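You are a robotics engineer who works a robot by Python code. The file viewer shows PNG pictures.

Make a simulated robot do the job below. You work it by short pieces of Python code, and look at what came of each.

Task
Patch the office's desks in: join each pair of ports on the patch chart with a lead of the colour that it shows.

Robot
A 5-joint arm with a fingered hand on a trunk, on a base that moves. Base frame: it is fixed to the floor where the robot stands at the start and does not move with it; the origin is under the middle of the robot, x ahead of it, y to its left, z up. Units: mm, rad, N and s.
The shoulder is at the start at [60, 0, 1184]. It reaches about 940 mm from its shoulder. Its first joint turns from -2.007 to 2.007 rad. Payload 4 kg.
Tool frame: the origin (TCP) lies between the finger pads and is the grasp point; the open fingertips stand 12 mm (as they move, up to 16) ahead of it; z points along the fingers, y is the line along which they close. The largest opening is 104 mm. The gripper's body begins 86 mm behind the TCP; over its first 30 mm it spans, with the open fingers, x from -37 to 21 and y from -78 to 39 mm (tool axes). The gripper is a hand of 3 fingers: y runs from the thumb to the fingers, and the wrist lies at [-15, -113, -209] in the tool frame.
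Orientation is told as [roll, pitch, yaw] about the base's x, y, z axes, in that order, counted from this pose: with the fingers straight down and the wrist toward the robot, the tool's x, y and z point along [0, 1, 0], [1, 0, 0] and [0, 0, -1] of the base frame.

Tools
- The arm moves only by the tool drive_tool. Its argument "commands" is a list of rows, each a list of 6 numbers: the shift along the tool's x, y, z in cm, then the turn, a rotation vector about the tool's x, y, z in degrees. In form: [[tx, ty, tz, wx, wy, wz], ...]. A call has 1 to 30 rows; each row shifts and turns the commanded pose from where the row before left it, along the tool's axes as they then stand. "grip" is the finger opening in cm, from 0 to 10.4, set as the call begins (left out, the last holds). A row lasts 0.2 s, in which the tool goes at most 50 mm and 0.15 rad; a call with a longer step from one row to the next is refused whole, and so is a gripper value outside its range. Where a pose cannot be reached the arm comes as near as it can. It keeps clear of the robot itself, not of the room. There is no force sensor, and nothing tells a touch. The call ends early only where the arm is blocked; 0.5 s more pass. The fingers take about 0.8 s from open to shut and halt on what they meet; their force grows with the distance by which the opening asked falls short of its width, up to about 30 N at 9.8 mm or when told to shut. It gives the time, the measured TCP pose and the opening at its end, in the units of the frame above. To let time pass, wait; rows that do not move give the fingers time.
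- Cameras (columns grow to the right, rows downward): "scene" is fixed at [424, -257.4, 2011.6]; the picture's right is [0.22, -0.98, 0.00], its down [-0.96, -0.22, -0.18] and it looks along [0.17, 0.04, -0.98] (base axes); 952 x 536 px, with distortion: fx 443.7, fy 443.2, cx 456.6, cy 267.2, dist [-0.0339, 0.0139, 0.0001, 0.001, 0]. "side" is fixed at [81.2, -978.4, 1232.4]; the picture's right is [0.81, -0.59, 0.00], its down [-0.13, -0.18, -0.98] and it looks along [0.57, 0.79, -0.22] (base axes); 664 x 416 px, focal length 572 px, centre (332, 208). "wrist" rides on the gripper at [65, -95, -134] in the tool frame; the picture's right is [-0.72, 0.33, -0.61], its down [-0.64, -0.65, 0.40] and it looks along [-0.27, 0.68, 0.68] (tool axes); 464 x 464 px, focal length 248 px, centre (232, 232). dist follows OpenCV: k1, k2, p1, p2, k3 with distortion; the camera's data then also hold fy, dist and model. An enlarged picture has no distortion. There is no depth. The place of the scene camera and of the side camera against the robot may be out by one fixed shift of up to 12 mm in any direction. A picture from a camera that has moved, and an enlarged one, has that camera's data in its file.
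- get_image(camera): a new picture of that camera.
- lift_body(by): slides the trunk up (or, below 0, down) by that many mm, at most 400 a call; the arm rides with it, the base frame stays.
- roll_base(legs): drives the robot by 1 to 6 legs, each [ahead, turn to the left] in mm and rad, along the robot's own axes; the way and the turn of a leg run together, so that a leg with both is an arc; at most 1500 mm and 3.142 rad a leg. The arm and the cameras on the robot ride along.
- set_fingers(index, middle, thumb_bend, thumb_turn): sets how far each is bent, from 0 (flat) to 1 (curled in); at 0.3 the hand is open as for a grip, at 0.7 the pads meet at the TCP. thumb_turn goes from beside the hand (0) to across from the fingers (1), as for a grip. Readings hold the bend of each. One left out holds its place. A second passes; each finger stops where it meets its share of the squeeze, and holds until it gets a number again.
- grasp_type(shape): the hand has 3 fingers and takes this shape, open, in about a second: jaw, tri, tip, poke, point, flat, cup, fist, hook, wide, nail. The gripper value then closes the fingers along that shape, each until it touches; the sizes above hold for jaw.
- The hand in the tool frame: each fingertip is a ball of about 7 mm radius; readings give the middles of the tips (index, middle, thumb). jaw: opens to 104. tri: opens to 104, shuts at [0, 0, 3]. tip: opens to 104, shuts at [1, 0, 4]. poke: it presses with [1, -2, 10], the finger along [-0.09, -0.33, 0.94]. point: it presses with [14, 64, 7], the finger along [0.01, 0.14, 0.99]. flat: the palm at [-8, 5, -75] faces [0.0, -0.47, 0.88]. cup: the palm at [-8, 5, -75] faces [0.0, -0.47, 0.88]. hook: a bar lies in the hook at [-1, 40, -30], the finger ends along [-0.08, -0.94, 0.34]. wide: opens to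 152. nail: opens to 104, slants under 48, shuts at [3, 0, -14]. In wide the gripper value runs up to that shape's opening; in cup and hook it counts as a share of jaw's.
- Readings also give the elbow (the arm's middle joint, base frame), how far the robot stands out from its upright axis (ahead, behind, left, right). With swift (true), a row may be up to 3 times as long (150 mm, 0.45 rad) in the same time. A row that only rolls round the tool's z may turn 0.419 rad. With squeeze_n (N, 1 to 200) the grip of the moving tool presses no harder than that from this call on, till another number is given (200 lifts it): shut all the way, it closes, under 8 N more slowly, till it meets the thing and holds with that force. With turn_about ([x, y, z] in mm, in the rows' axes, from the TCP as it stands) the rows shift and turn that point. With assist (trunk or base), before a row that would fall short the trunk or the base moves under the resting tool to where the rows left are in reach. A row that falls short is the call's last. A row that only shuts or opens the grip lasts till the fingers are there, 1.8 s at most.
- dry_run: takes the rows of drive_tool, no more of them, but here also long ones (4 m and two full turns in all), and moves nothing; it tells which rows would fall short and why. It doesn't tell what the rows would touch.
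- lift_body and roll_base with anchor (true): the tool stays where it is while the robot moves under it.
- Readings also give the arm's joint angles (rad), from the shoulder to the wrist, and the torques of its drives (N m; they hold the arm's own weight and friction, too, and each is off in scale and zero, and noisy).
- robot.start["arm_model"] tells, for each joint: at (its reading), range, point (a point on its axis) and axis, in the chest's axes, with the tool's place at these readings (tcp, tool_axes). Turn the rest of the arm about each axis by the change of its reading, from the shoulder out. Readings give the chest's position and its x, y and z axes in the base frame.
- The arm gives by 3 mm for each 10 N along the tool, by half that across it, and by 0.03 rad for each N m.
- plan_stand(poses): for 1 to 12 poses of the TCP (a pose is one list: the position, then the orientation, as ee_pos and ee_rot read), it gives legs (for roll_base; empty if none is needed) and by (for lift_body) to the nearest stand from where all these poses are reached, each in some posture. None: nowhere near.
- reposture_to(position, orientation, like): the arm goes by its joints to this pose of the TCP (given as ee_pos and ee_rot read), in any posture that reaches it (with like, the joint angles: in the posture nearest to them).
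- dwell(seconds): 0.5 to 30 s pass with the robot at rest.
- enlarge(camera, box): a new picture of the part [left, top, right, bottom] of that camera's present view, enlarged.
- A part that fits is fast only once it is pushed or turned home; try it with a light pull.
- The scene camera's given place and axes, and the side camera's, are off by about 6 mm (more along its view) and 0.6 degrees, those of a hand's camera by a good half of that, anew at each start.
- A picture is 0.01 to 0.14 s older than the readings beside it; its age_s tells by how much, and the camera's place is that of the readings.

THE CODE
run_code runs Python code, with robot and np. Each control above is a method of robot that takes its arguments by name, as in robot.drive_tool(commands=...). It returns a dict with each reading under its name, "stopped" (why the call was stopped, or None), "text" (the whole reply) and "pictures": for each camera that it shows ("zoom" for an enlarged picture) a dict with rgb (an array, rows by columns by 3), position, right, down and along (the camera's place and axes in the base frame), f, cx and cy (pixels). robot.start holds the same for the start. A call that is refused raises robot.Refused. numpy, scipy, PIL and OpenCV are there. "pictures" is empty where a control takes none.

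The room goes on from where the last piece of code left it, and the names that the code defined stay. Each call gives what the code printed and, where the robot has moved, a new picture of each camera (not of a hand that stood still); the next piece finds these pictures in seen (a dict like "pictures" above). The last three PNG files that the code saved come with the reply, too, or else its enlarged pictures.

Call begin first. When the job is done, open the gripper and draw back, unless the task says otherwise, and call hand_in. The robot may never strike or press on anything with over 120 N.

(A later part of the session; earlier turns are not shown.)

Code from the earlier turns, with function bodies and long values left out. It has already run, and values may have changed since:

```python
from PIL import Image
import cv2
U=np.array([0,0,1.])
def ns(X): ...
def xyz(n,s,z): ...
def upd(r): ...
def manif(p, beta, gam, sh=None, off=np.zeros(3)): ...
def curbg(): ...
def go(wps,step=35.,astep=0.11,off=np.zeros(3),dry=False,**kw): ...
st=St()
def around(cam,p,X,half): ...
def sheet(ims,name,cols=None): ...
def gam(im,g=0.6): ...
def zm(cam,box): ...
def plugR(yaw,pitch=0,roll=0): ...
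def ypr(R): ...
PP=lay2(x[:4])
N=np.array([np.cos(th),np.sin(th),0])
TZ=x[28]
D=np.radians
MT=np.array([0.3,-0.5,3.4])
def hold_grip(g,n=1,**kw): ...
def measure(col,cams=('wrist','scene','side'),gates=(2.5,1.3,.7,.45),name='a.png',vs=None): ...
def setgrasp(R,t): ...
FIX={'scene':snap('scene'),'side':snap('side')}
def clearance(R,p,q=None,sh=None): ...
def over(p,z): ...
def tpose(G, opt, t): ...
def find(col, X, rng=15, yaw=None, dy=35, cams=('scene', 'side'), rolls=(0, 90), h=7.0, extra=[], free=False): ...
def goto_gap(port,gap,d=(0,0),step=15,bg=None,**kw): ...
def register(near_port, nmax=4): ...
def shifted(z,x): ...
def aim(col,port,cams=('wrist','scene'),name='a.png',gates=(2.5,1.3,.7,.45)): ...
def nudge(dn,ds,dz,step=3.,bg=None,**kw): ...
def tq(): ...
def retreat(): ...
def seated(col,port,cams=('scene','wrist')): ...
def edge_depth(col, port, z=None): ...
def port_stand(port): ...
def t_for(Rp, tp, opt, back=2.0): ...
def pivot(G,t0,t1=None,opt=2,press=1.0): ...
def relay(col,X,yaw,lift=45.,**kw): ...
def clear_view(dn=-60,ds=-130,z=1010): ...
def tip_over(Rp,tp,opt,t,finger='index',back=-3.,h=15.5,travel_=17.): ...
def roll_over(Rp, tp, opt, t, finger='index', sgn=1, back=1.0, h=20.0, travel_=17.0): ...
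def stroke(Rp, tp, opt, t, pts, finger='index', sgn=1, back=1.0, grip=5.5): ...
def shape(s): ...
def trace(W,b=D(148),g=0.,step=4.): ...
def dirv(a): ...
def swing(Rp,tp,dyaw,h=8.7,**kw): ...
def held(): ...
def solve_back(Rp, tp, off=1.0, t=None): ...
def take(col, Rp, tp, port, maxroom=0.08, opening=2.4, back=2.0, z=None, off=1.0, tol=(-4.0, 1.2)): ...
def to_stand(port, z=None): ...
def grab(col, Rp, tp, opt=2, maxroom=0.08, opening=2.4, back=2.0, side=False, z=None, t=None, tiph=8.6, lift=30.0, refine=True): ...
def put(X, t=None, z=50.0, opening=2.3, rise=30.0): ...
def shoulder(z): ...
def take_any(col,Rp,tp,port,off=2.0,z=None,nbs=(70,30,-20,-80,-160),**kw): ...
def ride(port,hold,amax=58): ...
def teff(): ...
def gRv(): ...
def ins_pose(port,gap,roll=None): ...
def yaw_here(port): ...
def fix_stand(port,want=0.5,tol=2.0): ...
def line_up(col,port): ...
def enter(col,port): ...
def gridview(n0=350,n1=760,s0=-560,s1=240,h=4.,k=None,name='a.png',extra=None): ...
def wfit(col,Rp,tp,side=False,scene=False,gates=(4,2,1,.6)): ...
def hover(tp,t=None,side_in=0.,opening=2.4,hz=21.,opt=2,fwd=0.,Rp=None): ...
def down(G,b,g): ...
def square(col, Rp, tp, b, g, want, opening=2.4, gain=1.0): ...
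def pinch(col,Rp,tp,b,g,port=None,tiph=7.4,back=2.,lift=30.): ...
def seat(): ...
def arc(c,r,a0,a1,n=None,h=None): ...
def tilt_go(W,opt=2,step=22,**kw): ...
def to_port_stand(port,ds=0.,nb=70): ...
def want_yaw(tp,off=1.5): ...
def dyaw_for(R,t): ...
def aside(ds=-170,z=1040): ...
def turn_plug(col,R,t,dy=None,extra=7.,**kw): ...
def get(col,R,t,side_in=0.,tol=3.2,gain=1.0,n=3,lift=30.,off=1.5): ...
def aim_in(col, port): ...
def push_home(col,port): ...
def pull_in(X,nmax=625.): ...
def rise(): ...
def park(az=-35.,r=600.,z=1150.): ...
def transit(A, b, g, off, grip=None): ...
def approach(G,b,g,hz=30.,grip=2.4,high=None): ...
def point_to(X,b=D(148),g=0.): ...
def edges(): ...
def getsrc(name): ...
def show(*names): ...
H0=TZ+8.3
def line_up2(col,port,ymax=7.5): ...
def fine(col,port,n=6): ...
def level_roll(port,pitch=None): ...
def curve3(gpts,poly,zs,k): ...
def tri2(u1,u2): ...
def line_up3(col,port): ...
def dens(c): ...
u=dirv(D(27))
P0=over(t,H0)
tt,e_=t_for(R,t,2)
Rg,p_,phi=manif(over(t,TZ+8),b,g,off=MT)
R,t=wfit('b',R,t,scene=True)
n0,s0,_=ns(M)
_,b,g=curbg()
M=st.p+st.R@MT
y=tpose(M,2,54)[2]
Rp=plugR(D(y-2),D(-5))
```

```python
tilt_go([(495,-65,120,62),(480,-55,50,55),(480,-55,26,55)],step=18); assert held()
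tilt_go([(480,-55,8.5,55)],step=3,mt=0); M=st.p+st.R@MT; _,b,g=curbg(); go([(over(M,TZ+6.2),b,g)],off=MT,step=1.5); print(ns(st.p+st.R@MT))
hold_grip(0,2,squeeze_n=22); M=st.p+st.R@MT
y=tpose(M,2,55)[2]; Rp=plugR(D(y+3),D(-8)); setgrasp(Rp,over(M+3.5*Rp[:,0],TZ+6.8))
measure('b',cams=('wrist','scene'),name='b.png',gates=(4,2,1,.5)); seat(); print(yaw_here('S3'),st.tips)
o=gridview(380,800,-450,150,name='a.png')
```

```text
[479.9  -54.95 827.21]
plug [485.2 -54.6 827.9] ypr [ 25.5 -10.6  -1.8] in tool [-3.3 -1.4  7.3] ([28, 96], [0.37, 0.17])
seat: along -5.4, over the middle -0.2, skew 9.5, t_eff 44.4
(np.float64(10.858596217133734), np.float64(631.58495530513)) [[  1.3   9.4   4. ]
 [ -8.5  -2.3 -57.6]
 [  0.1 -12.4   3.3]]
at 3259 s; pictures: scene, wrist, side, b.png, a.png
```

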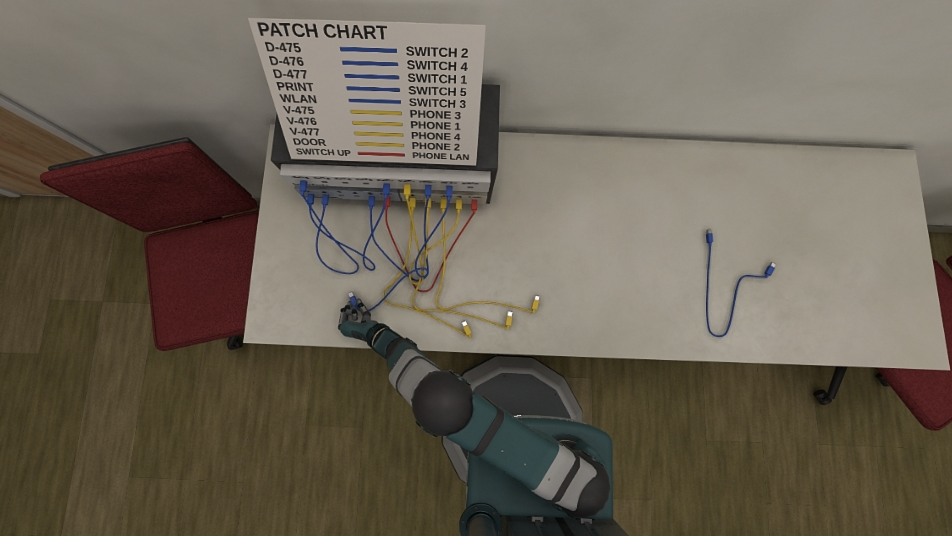

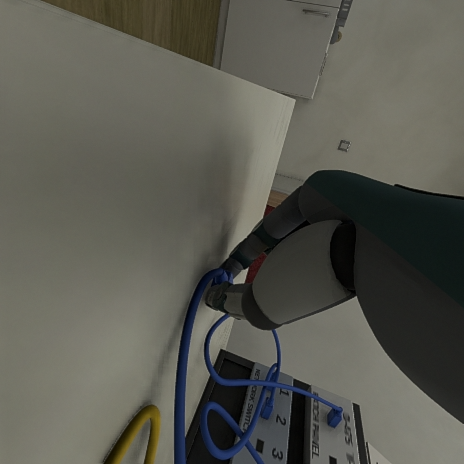

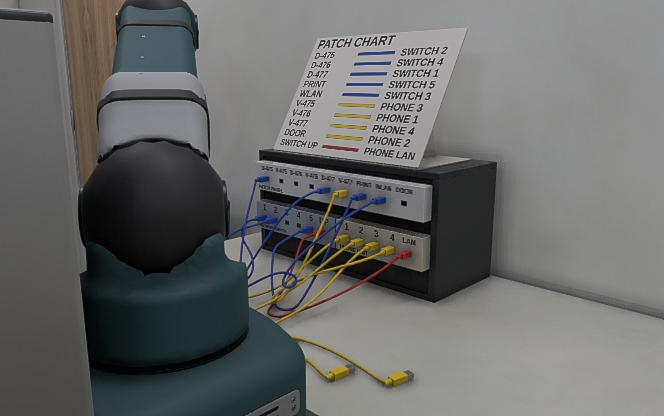

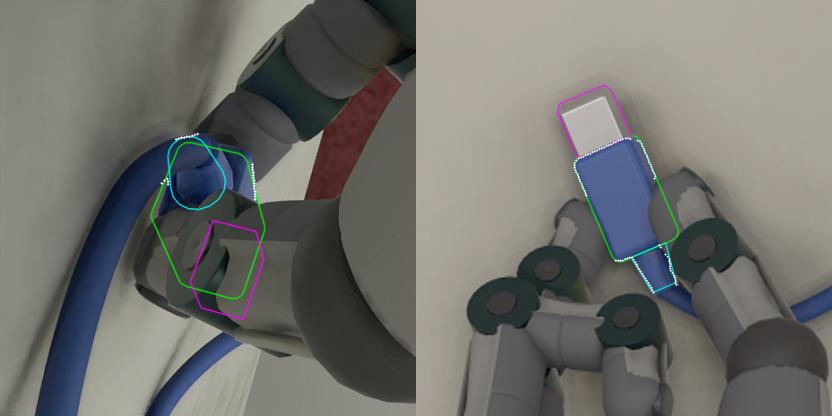

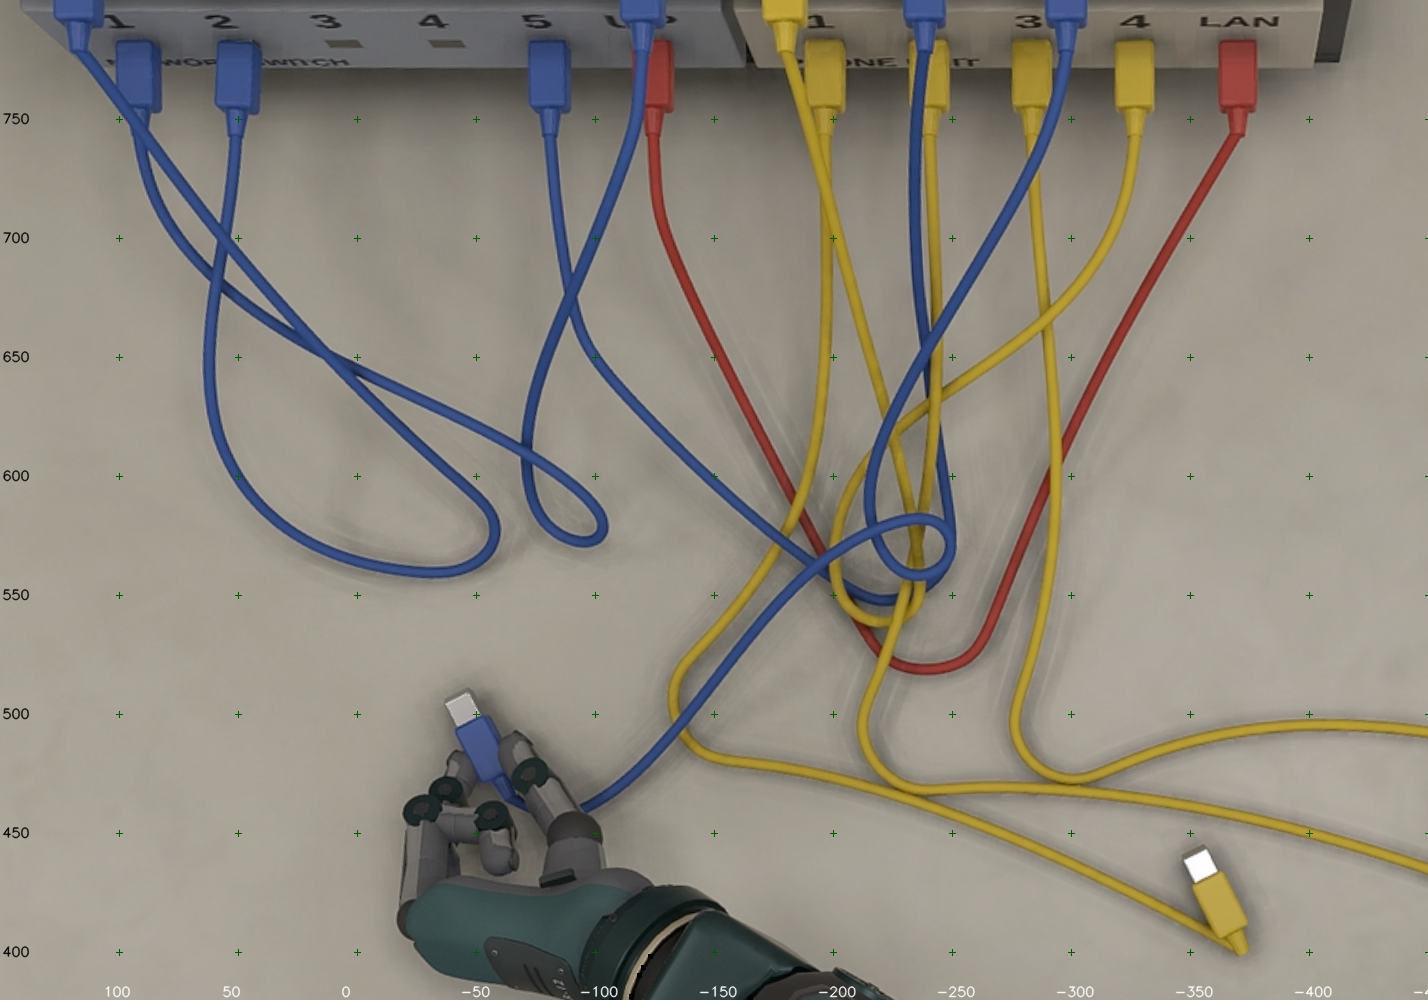

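```python
tilt_go([(485,-53,60,56),(520,-45,140,58),(600,-32,170,56),(660,-24,150,52),(692,-20,120,52)],step=26); assert held()
measure('b',cams=('wrist','scene'),name='b.png',gates=(4,2,1,.5)); seat(); print(yaw_here('S3'),st.tips)
```

```text
plug [697.7 -22.  936.3] ypr [  5.4 -15.8  -2.6] in tool [-3.7 -1.1  7.1] ([46, 115], [0.31, 0.13])
seat: along -5.9, over the middle 0.4, skew 2.6, t_eff 35.7
(np.float64(3.323269455315905), np.float64(629.2616405214004)) [[  1.3   8.7   3.9]
 [ -7.7  -2.5 -59. ]
 [  0.3 -12.3   2.8]]
at 3262 s; pictures: scene, wrist, side, b.png
```

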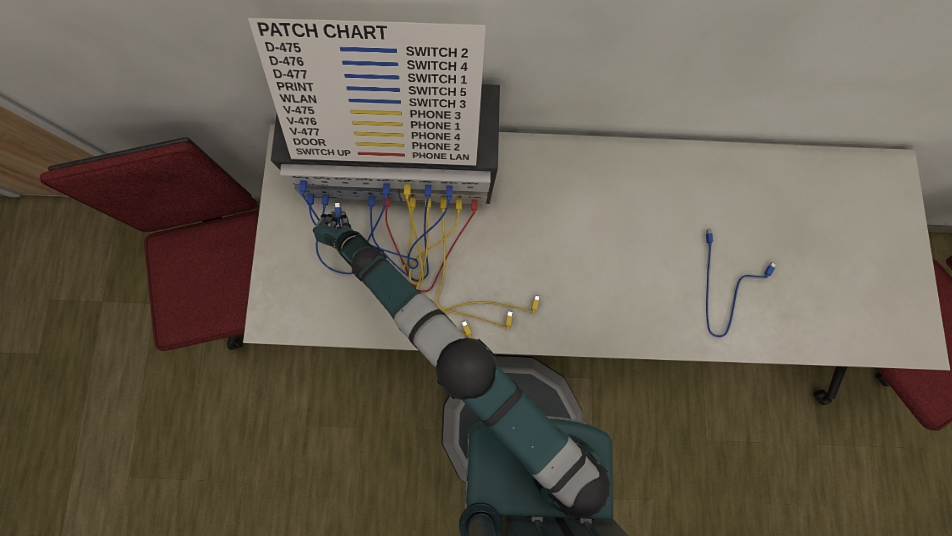

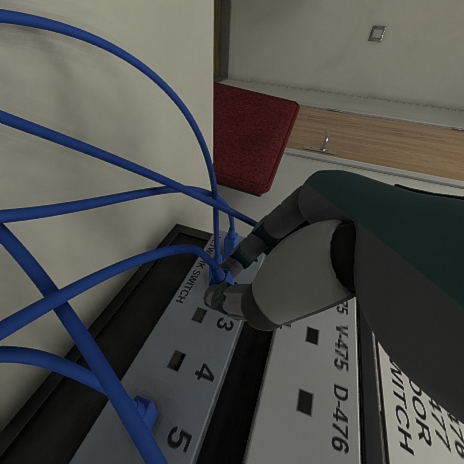

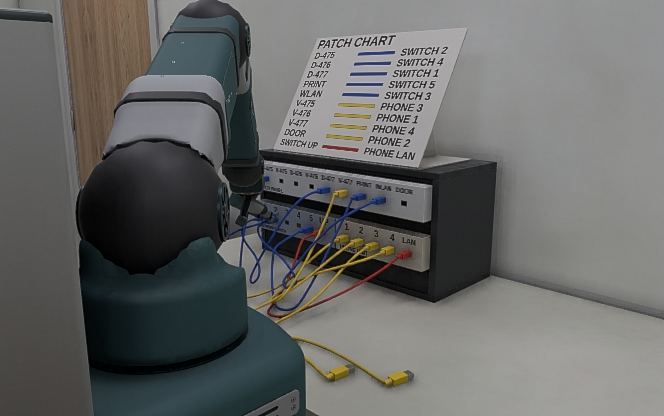

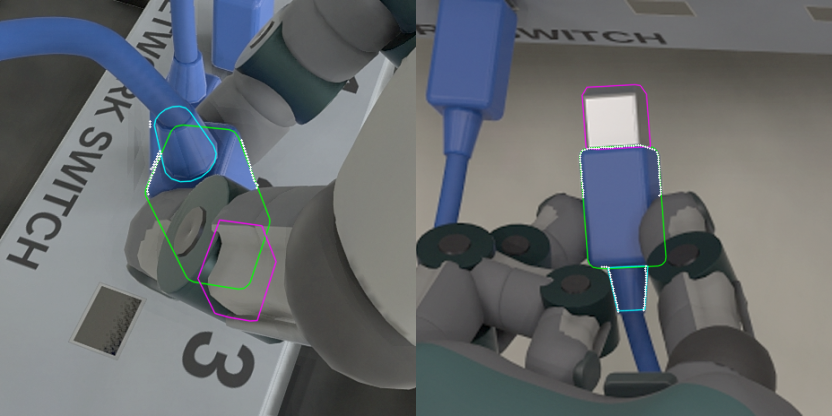

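```python
_,b,g=curbg(); goto_gap('S3',12,bg=(b,g)); e,a=aim('b','S3',name=None)
x=level_roll('S3',-12.); goto_gap('S3',7,bg=tuple(x)); fine('b','S3'); a=st.a; sheet(st.ims,'a.png')
assert abs(a[0])<6 and -25<a[1]<3 and abs((a[2]+90)%180-90)<4
enter('b','S3'); sheet(st.i0+st.ims,'a.png',2)
```

```text
tip [-11.96   0.52   0.66] ypr [  4.8 -15.4  -5.5] reg 3 ([71, 114], [0.13, 0.14])
bg [119.92 -64.85] [118.76 -57.69] [ -0.16 -12.     0.  ]
tip [-6.84  0.03 -0.16] ypr [ -0.2 -11.5  -0.7] reg 3 ([76, 90], [0.13, 0.09])
tip [-1.53  0.3   0.32] ypr [ -0.6 -11.2  -1.3] reg 2 ([74, 89], [0.13, 0.08])
tip [2.11 0.14 0.27] ypr [ -1.2 -12.4  -0.3] reg 2 ([73, 88], [0.14, 0.09])
tip [3.55 0.03 0.36] ypr [-1.3 -2.3 -0.4] reg 3 ([72, 84], [0.16, 0.09])
 J1 1.0
at 3274 s; pictures: scene, wrist, side, a.png
```

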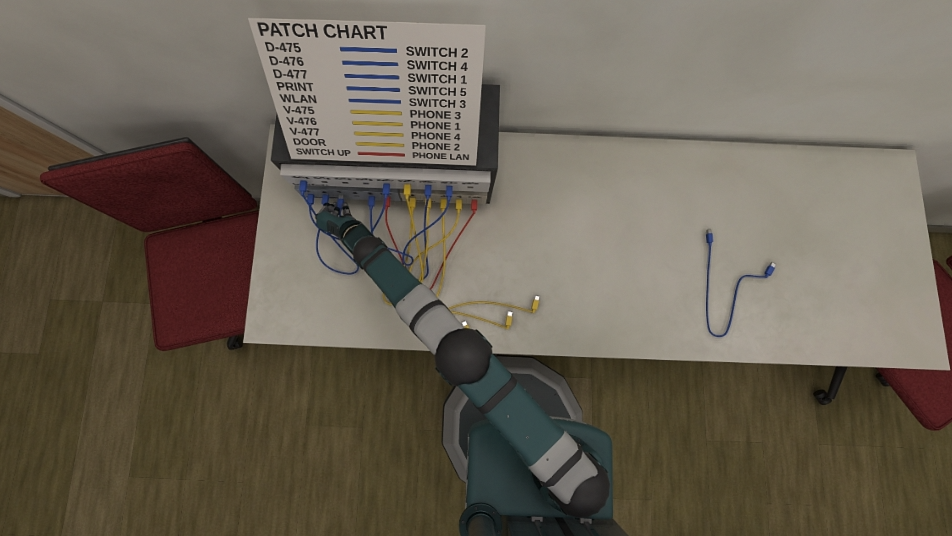

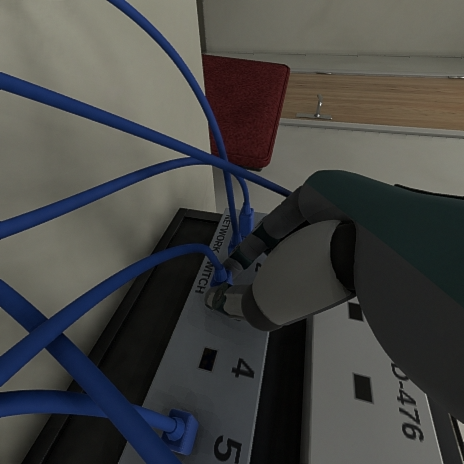

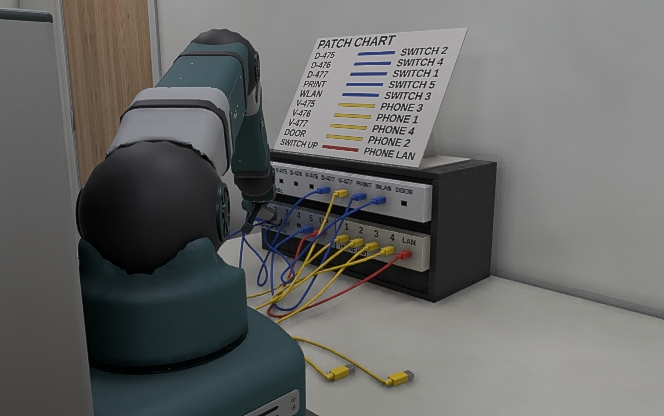

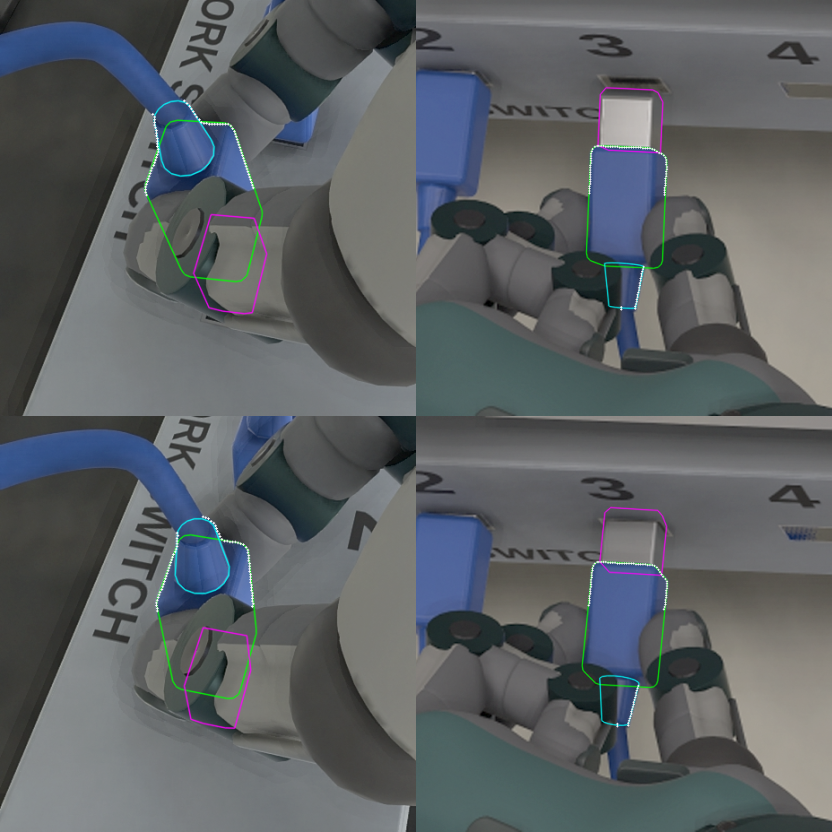

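```python
push_home('b','S3'); park(-10,560,1120); edges(); o=gridview(380,800,-450,150,name='b.png')
z=zm('side',(220,165,400,320)); im=cv2.resize(z['rgb'],None,fx=2,fy=2); Image.fromarray(gam(im,0.8)).save('c.png')
```

```text
tip [ 6.96 -0.22  0.46] ypr [-0.4  0.3 -1.1] reg 2 ([74, 80], [0.14, 0.08])
 J1 1.9 edge -6.3
tip [ 9.1  -0.27  0.33] ypr [-1.9  0.8  0.3] reg 2 ([71, 80], [0.12, 0.1])
 J1 6.5 edge -4.1
tip [13.41 -0.34  0.67] ypr [-1.7 -1.3  0.1] reg 2 ([70, 77], [0.13, 0.1])
 J1 6.9 edge 0.1
 pull J1 -1.7 edge 0.1
S3 edge after release -0.1
{'D475': -0.0, 'D477': -0.1, 'V477': 0.1, 'PRINT': -0.0, 'WLAN': -0.0, 'S1': 0.1, 'S2': -0.5, 'S3': -0.1, 'S5': -0.0, 'UP': -0.5, 'P1': 0.1, 'P2': -12.1, 'P3': 0.1, 'P4': -0.0, 'LAN': 0.1}
at 3295 s; pictures: scene, wrist, side, a.png, b.png, c.png
```

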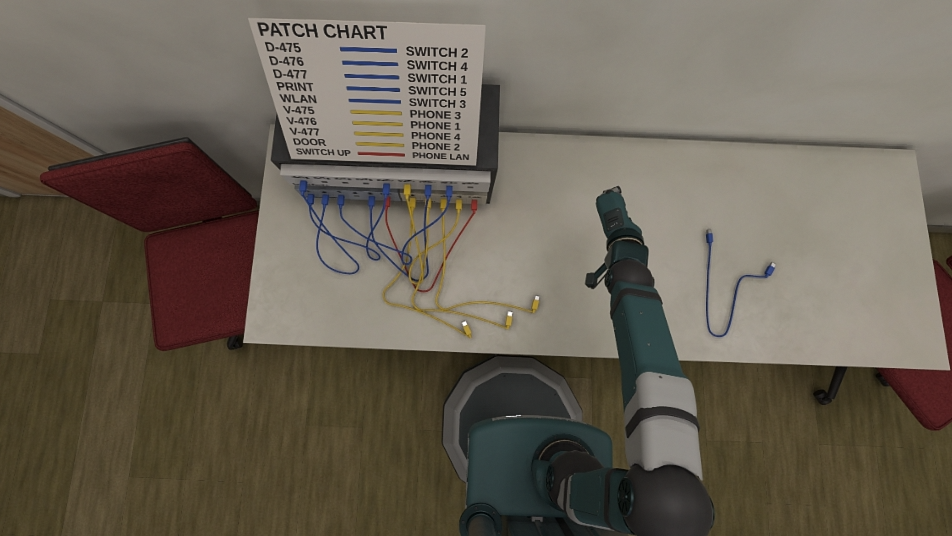

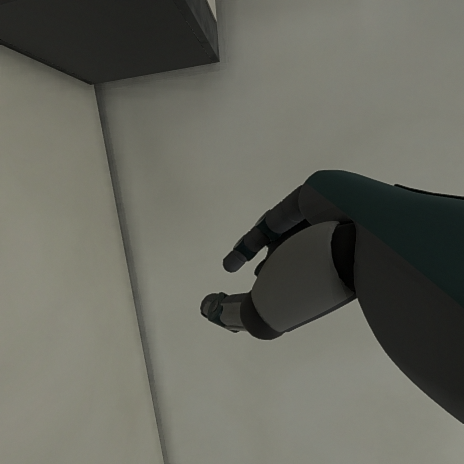

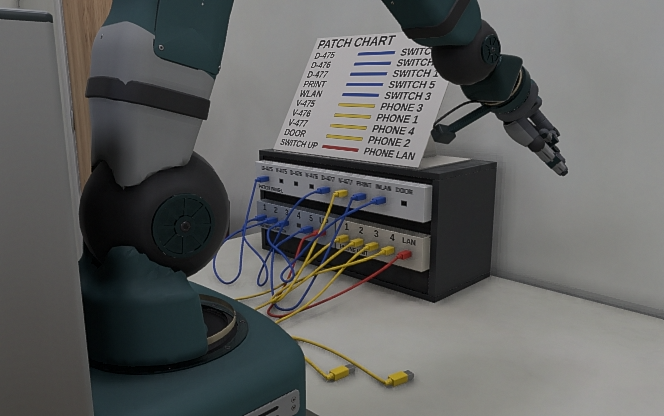

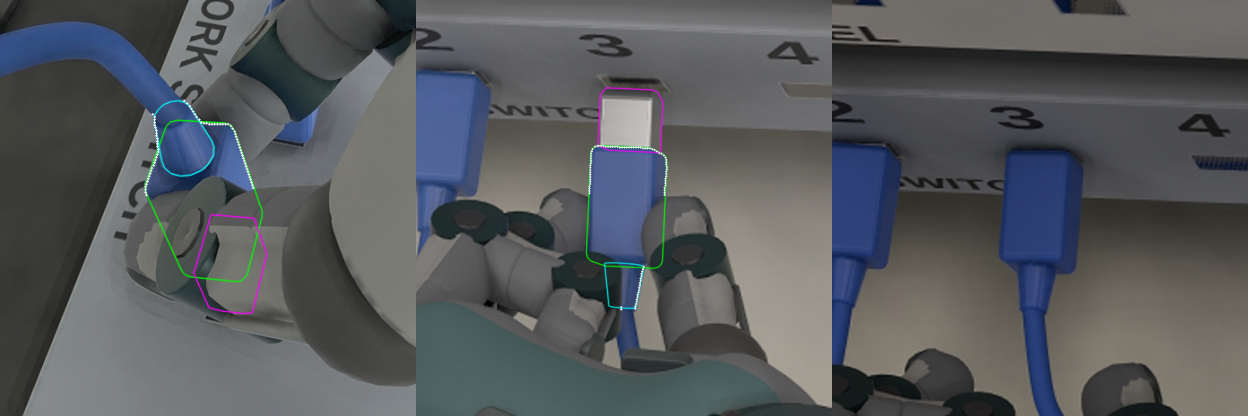

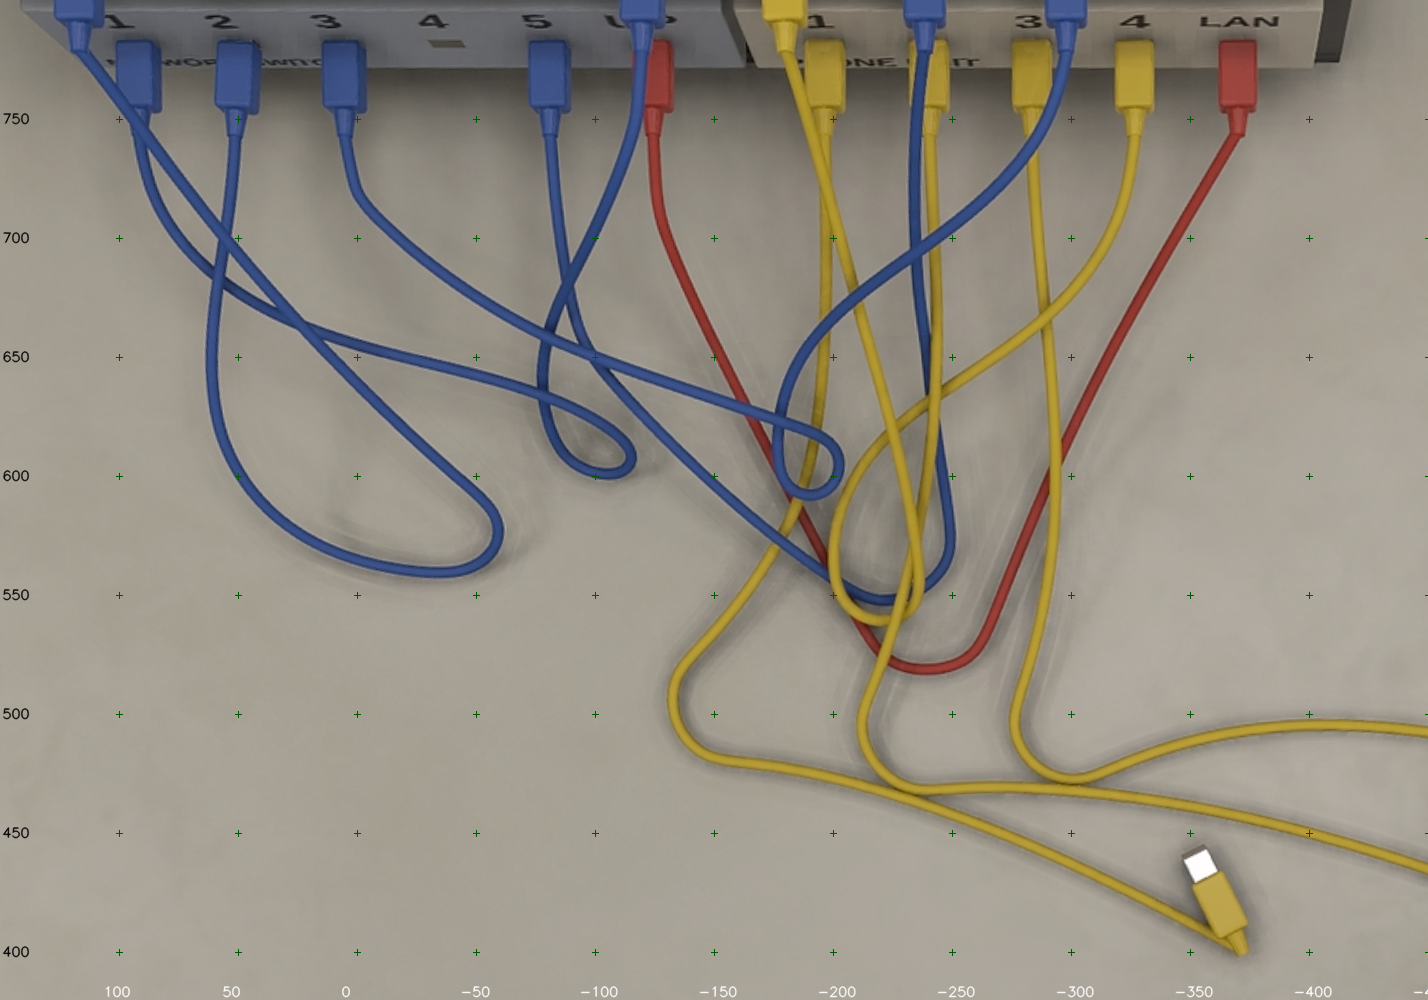

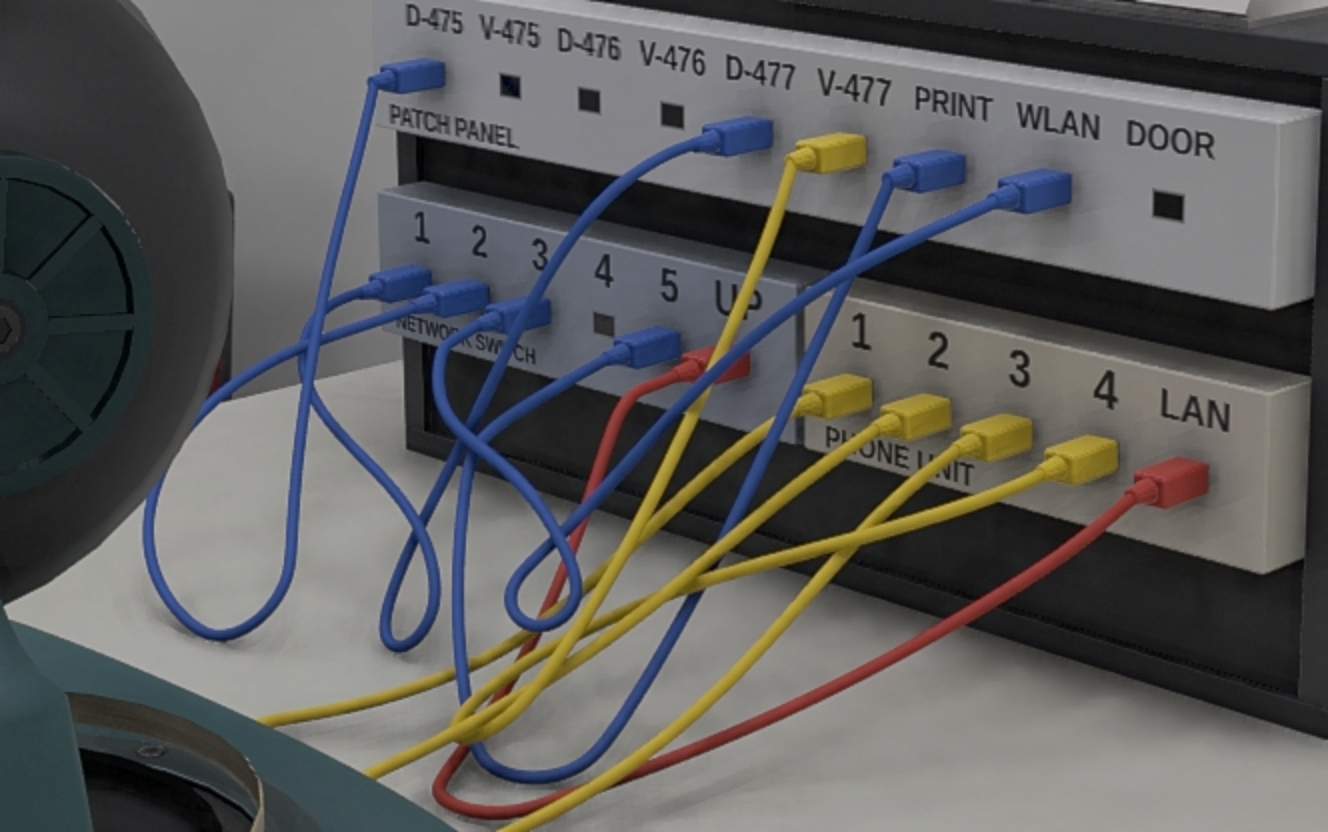

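```python
z1=around('scene',FIX['scene'],PP['S2']-N*12,32); z2=around('scene',FIX['scene'],PP['UP']-N*12,32)
Image.fromarray(np.vstack([gam(z1['rgb'],0.75),gam(z2['rgb'],0.75)])).save('a.png')
z1=around('side',FIX['side'],PP['S2']-N*12,35); z2=around('side',FIX['side'],PP['UP']-N*12,35)
Image.fromarray(cv2.resize(np.hstack([gam(z1['rgb'],0.7),gam(z2['rgb'],0.7)]),None,fx=1.1,fy=1.1)).save('b.png')
```

```text
at 3295 s; pictures: a.png, b.png
```

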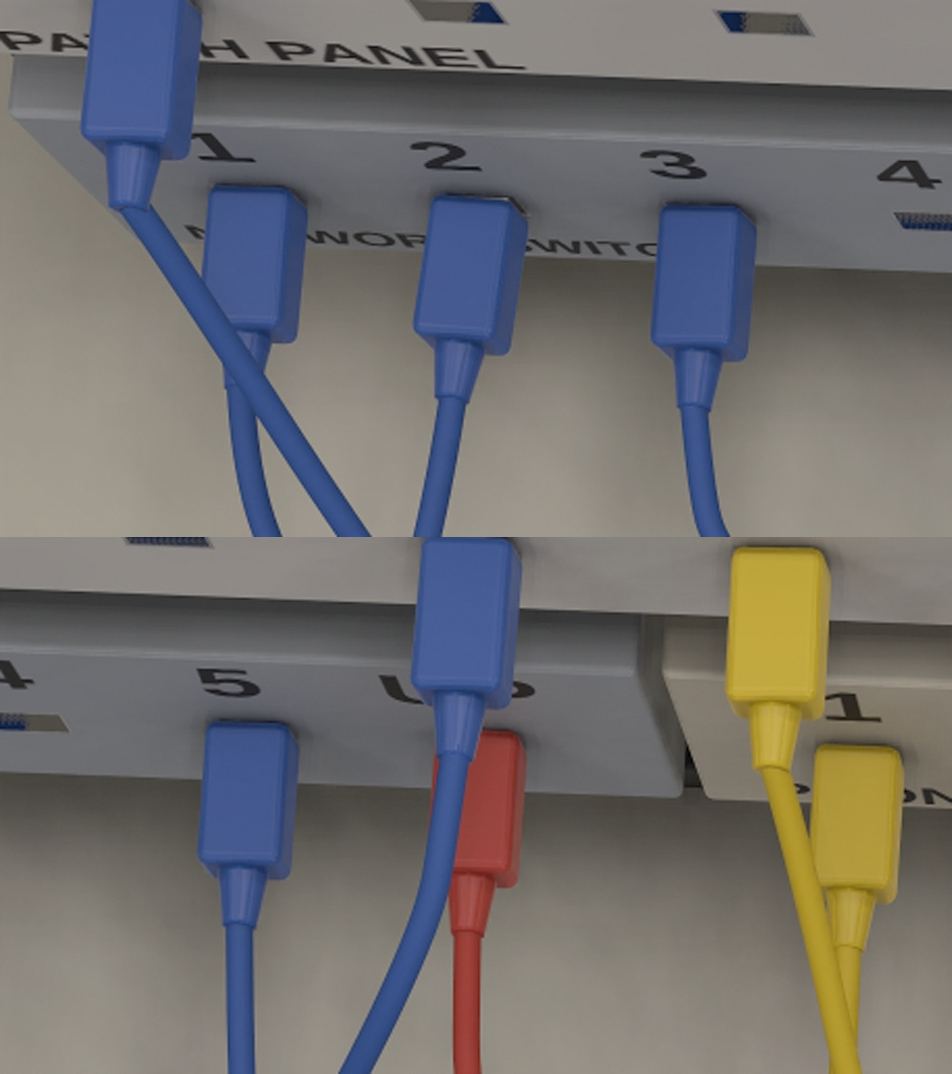

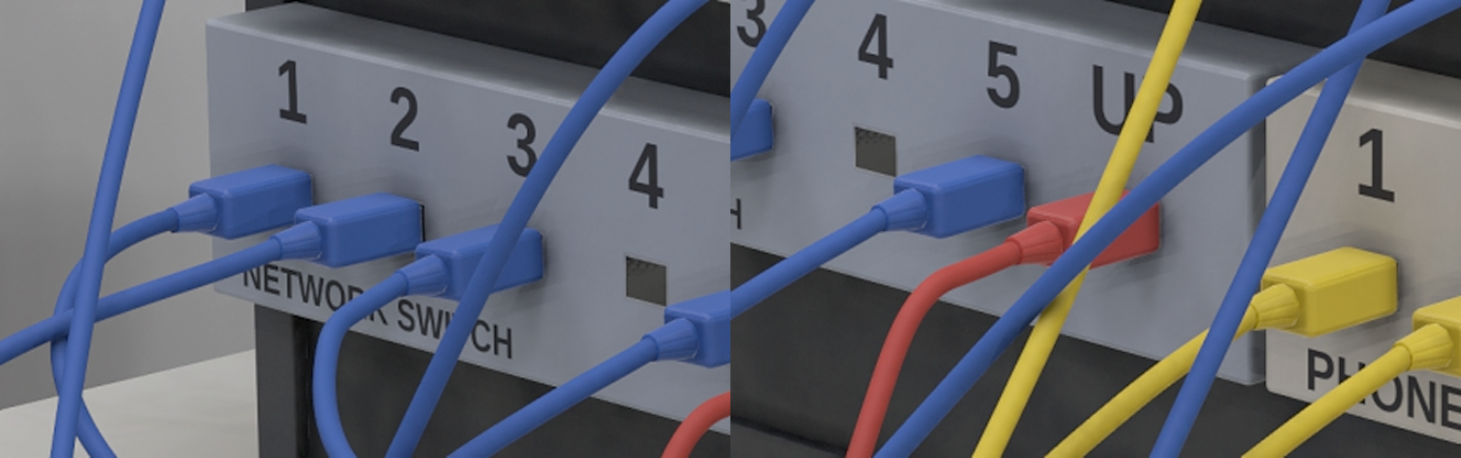

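```python
to_port_stand('S4',ds=5); shoulder(1130); park(5,600,1120)
R,t=find('b',xyz(700,-1030,TZ+6),rng=10,yaw=0,dy=15,cams=('scene',),rolls=(0,90)); print(want_yaw(t))
dy,J=dyaw_for(R,t); X=swing(R,t,dy-8); park(5,600,1120)
o=gridview(370,850,-1350,-750,name='a.png')
```

```text
base [  72.06 -614.8     0.  ]
found b [  698.52 -1027.54   827.2 ] ypr [ 0.74  1.24 88.68] det 0.88 n [166] score 151
-75.98399491403583
down err [-0.    0.42 -1.57]
at 3327 s; pictures: scene, wrist, side, a.png
```

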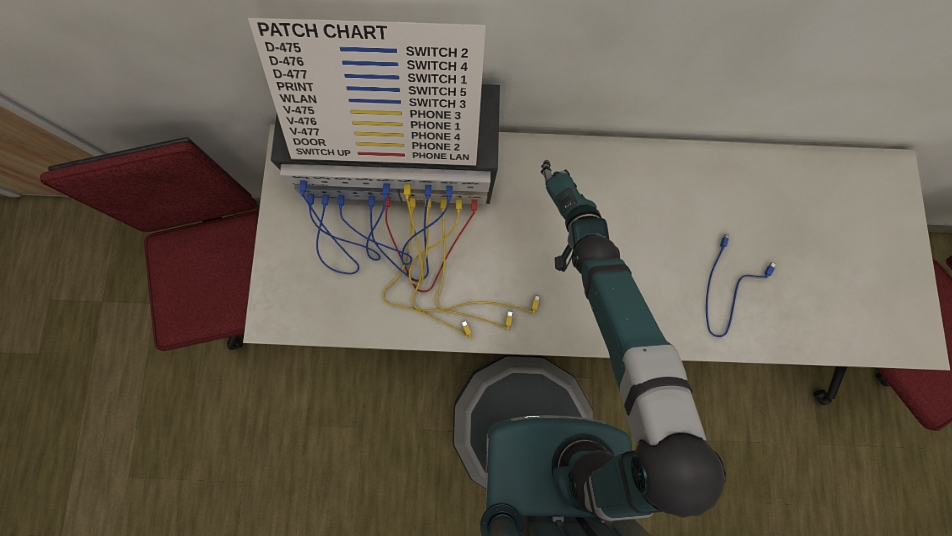

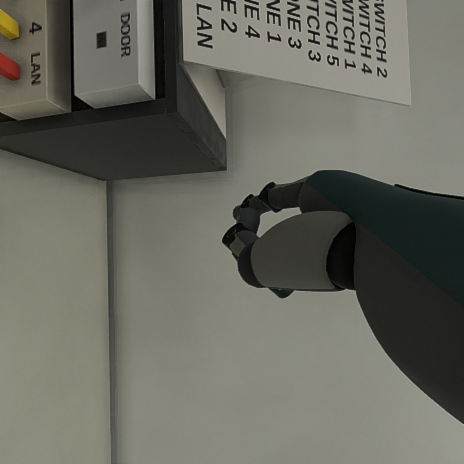

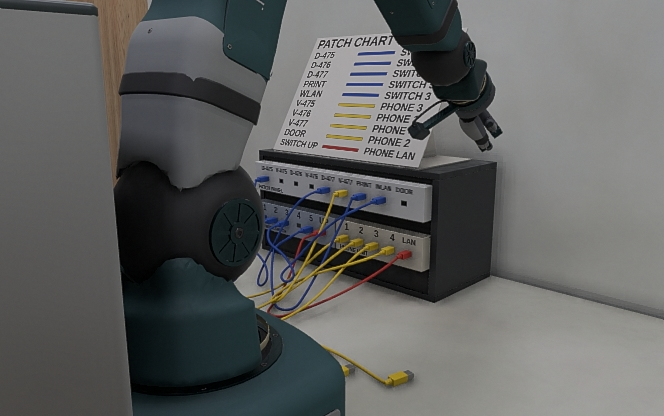

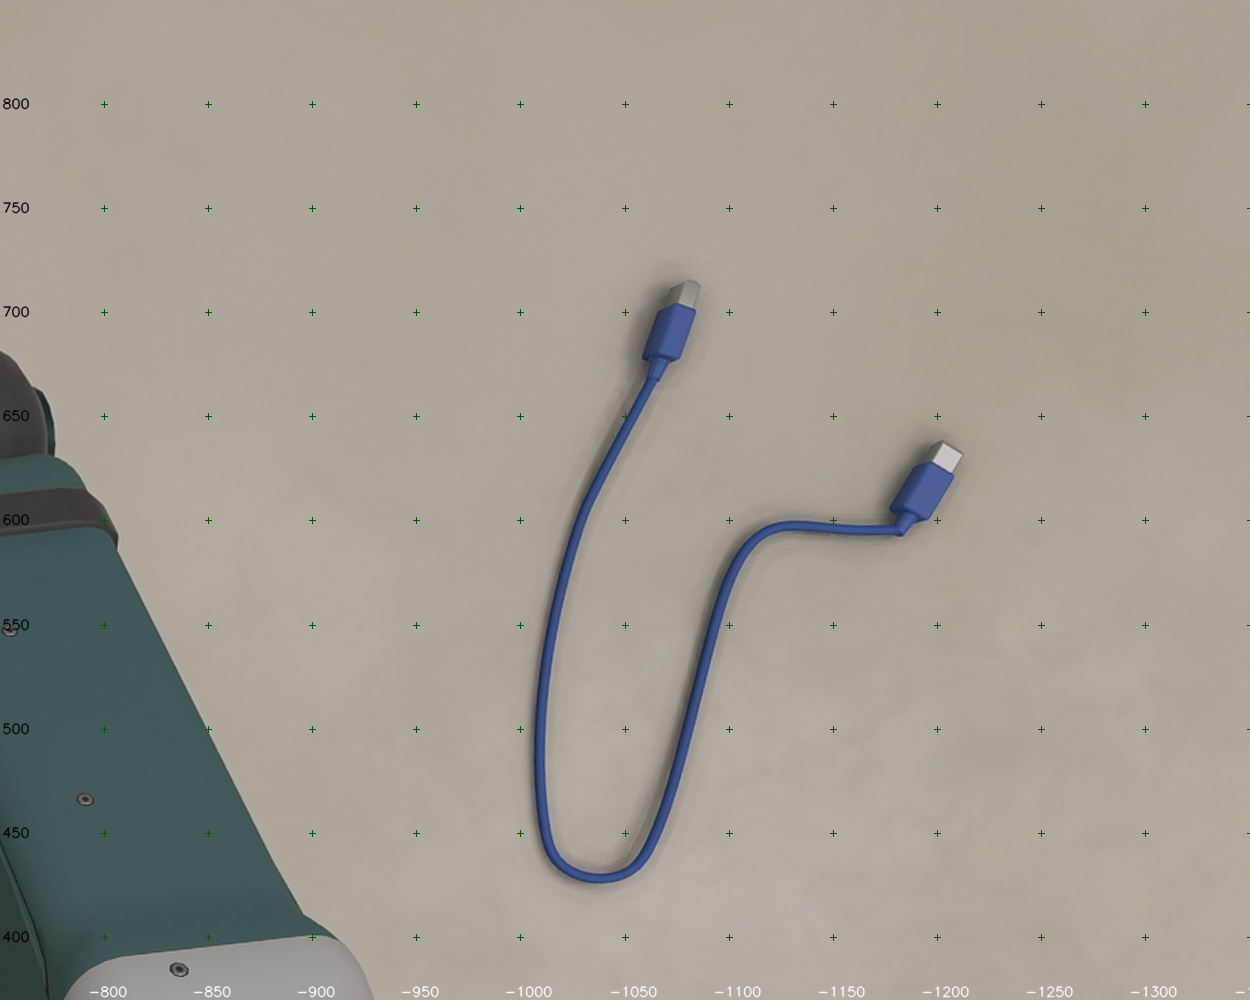

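```python
R,t=find('b',xyz(613,-1193,TZ+6),rng=10,yaw=-33,dy=15,cams=('scene',),rolls=(0,90)); print(want_yaw(t))
dy,J=dyaw_for(R,t); X=swing(R,t,dy-5); park(-5,600,1120)
R,t=find('b',X,rng=18,yaw=ypr(R)[0]+dy,dy=40,cams=('scene',),rolls=(0,90)); print(want_yaw(t))
o=gridview(370,850,-1350,-750,name='a.png')
```

```text
found b [  613.13 -1190.86   825.9 ] ypr [-31.45   0.72  -0.05] det 0.85 n [157] score 142
-90.1843499058396
down err [-0.44 -0.42 -0.25]
found b [  591.2  -1207.09   825.91] ypr [-89.83  -1.48   9.04] det 0.91 n [159] score 119
-92.26842959280299
at 3349 s; pictures: scene, wrist, side, a.png
```

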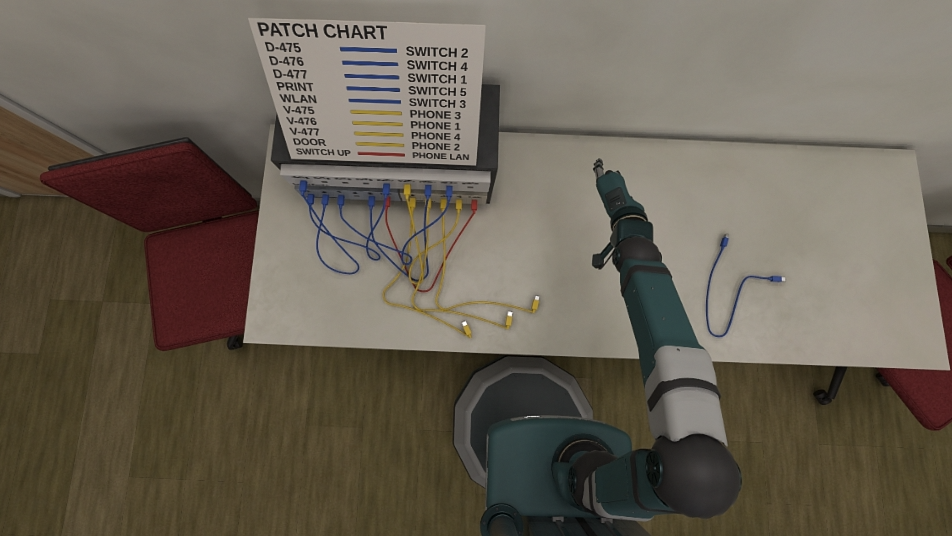

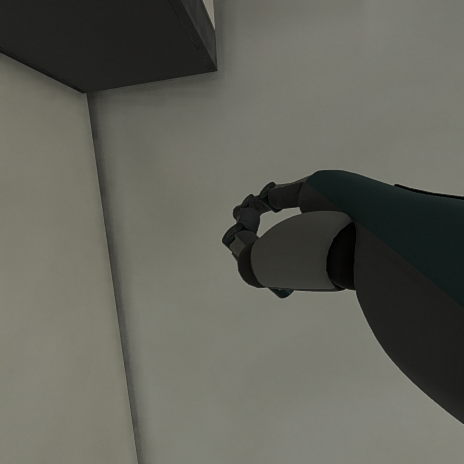

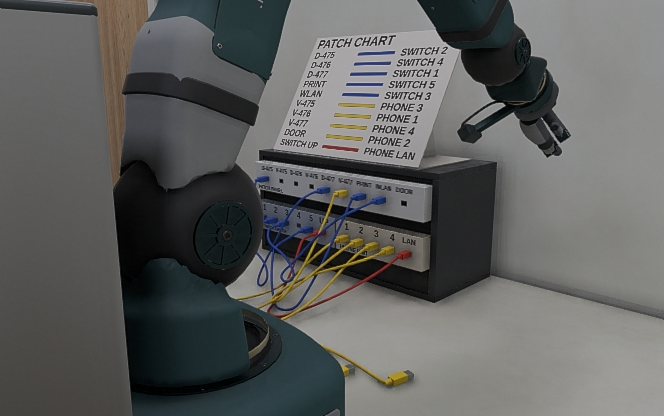

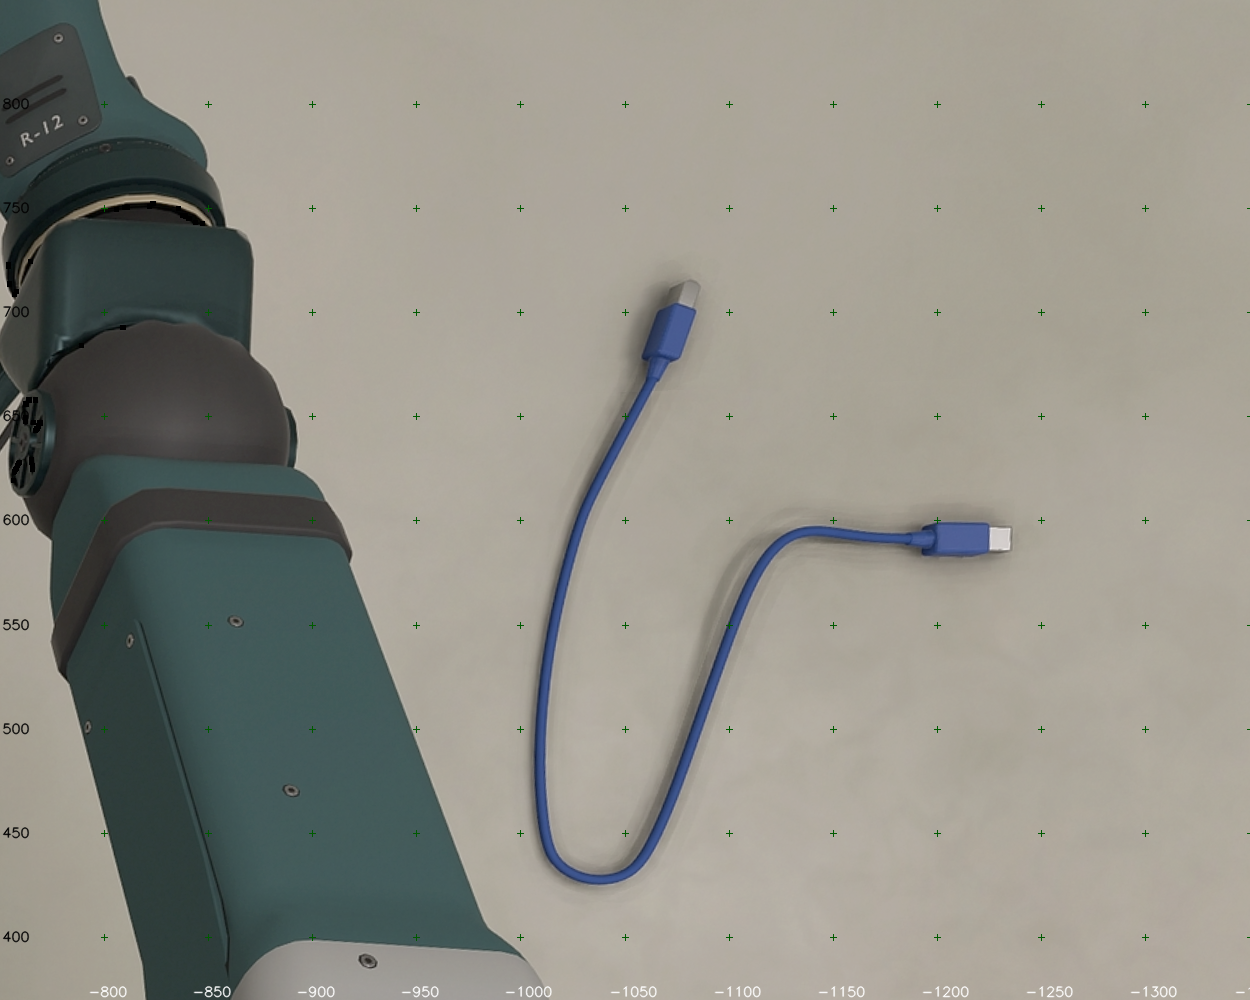

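```python
get('b',R,t); assert seat()[1]<3.3
hold_grip(0,1,squeeze_n=15)
tilt_go([(600,-1190,110,66)]); shoulder(1250)
tilt_go([(620,-1150,210,86),(640,-1100,330,103),(650,-1000,480,112),(650,-880,680,118)],step=30); assert held()
upd(robot.dwell(seconds=1.0)); measure('b',cams=('wrist','scene'),name='a.png',gates=(4,2,1,.5)); seat()
```

```text
hand yaw -93.8
wfit [  591.31 -1209.1    825.77] [-91.26  -0.25  -0.71] [164]
down err [-0.73 -0.2   1.05]
plug [  591.8 -1206.    856.8] ypr [-90.3   0.8  -0.4] in tool [2.  1.7 6.1] ([79, 36], [0.16, 0.14])
seat: along -1.0, over the middle 3.2, skew 3.6, t_eff 52.5
seat: along -1.0, over the middle 3.2, skew 3.6, t_eff 52.5
plug [ 651.  -881.5 1500.9] ypr [-64.5 -69.7  -1.5] in tool [0.7 1.5 5.9] ([71, 140], [0.19, 0.15])
seat: along -2.3, over the middle 2.3, skew 0.0, t_eff 48.0
at 3372 s; pictures: scene, wrist, side, b.png, a.png
```

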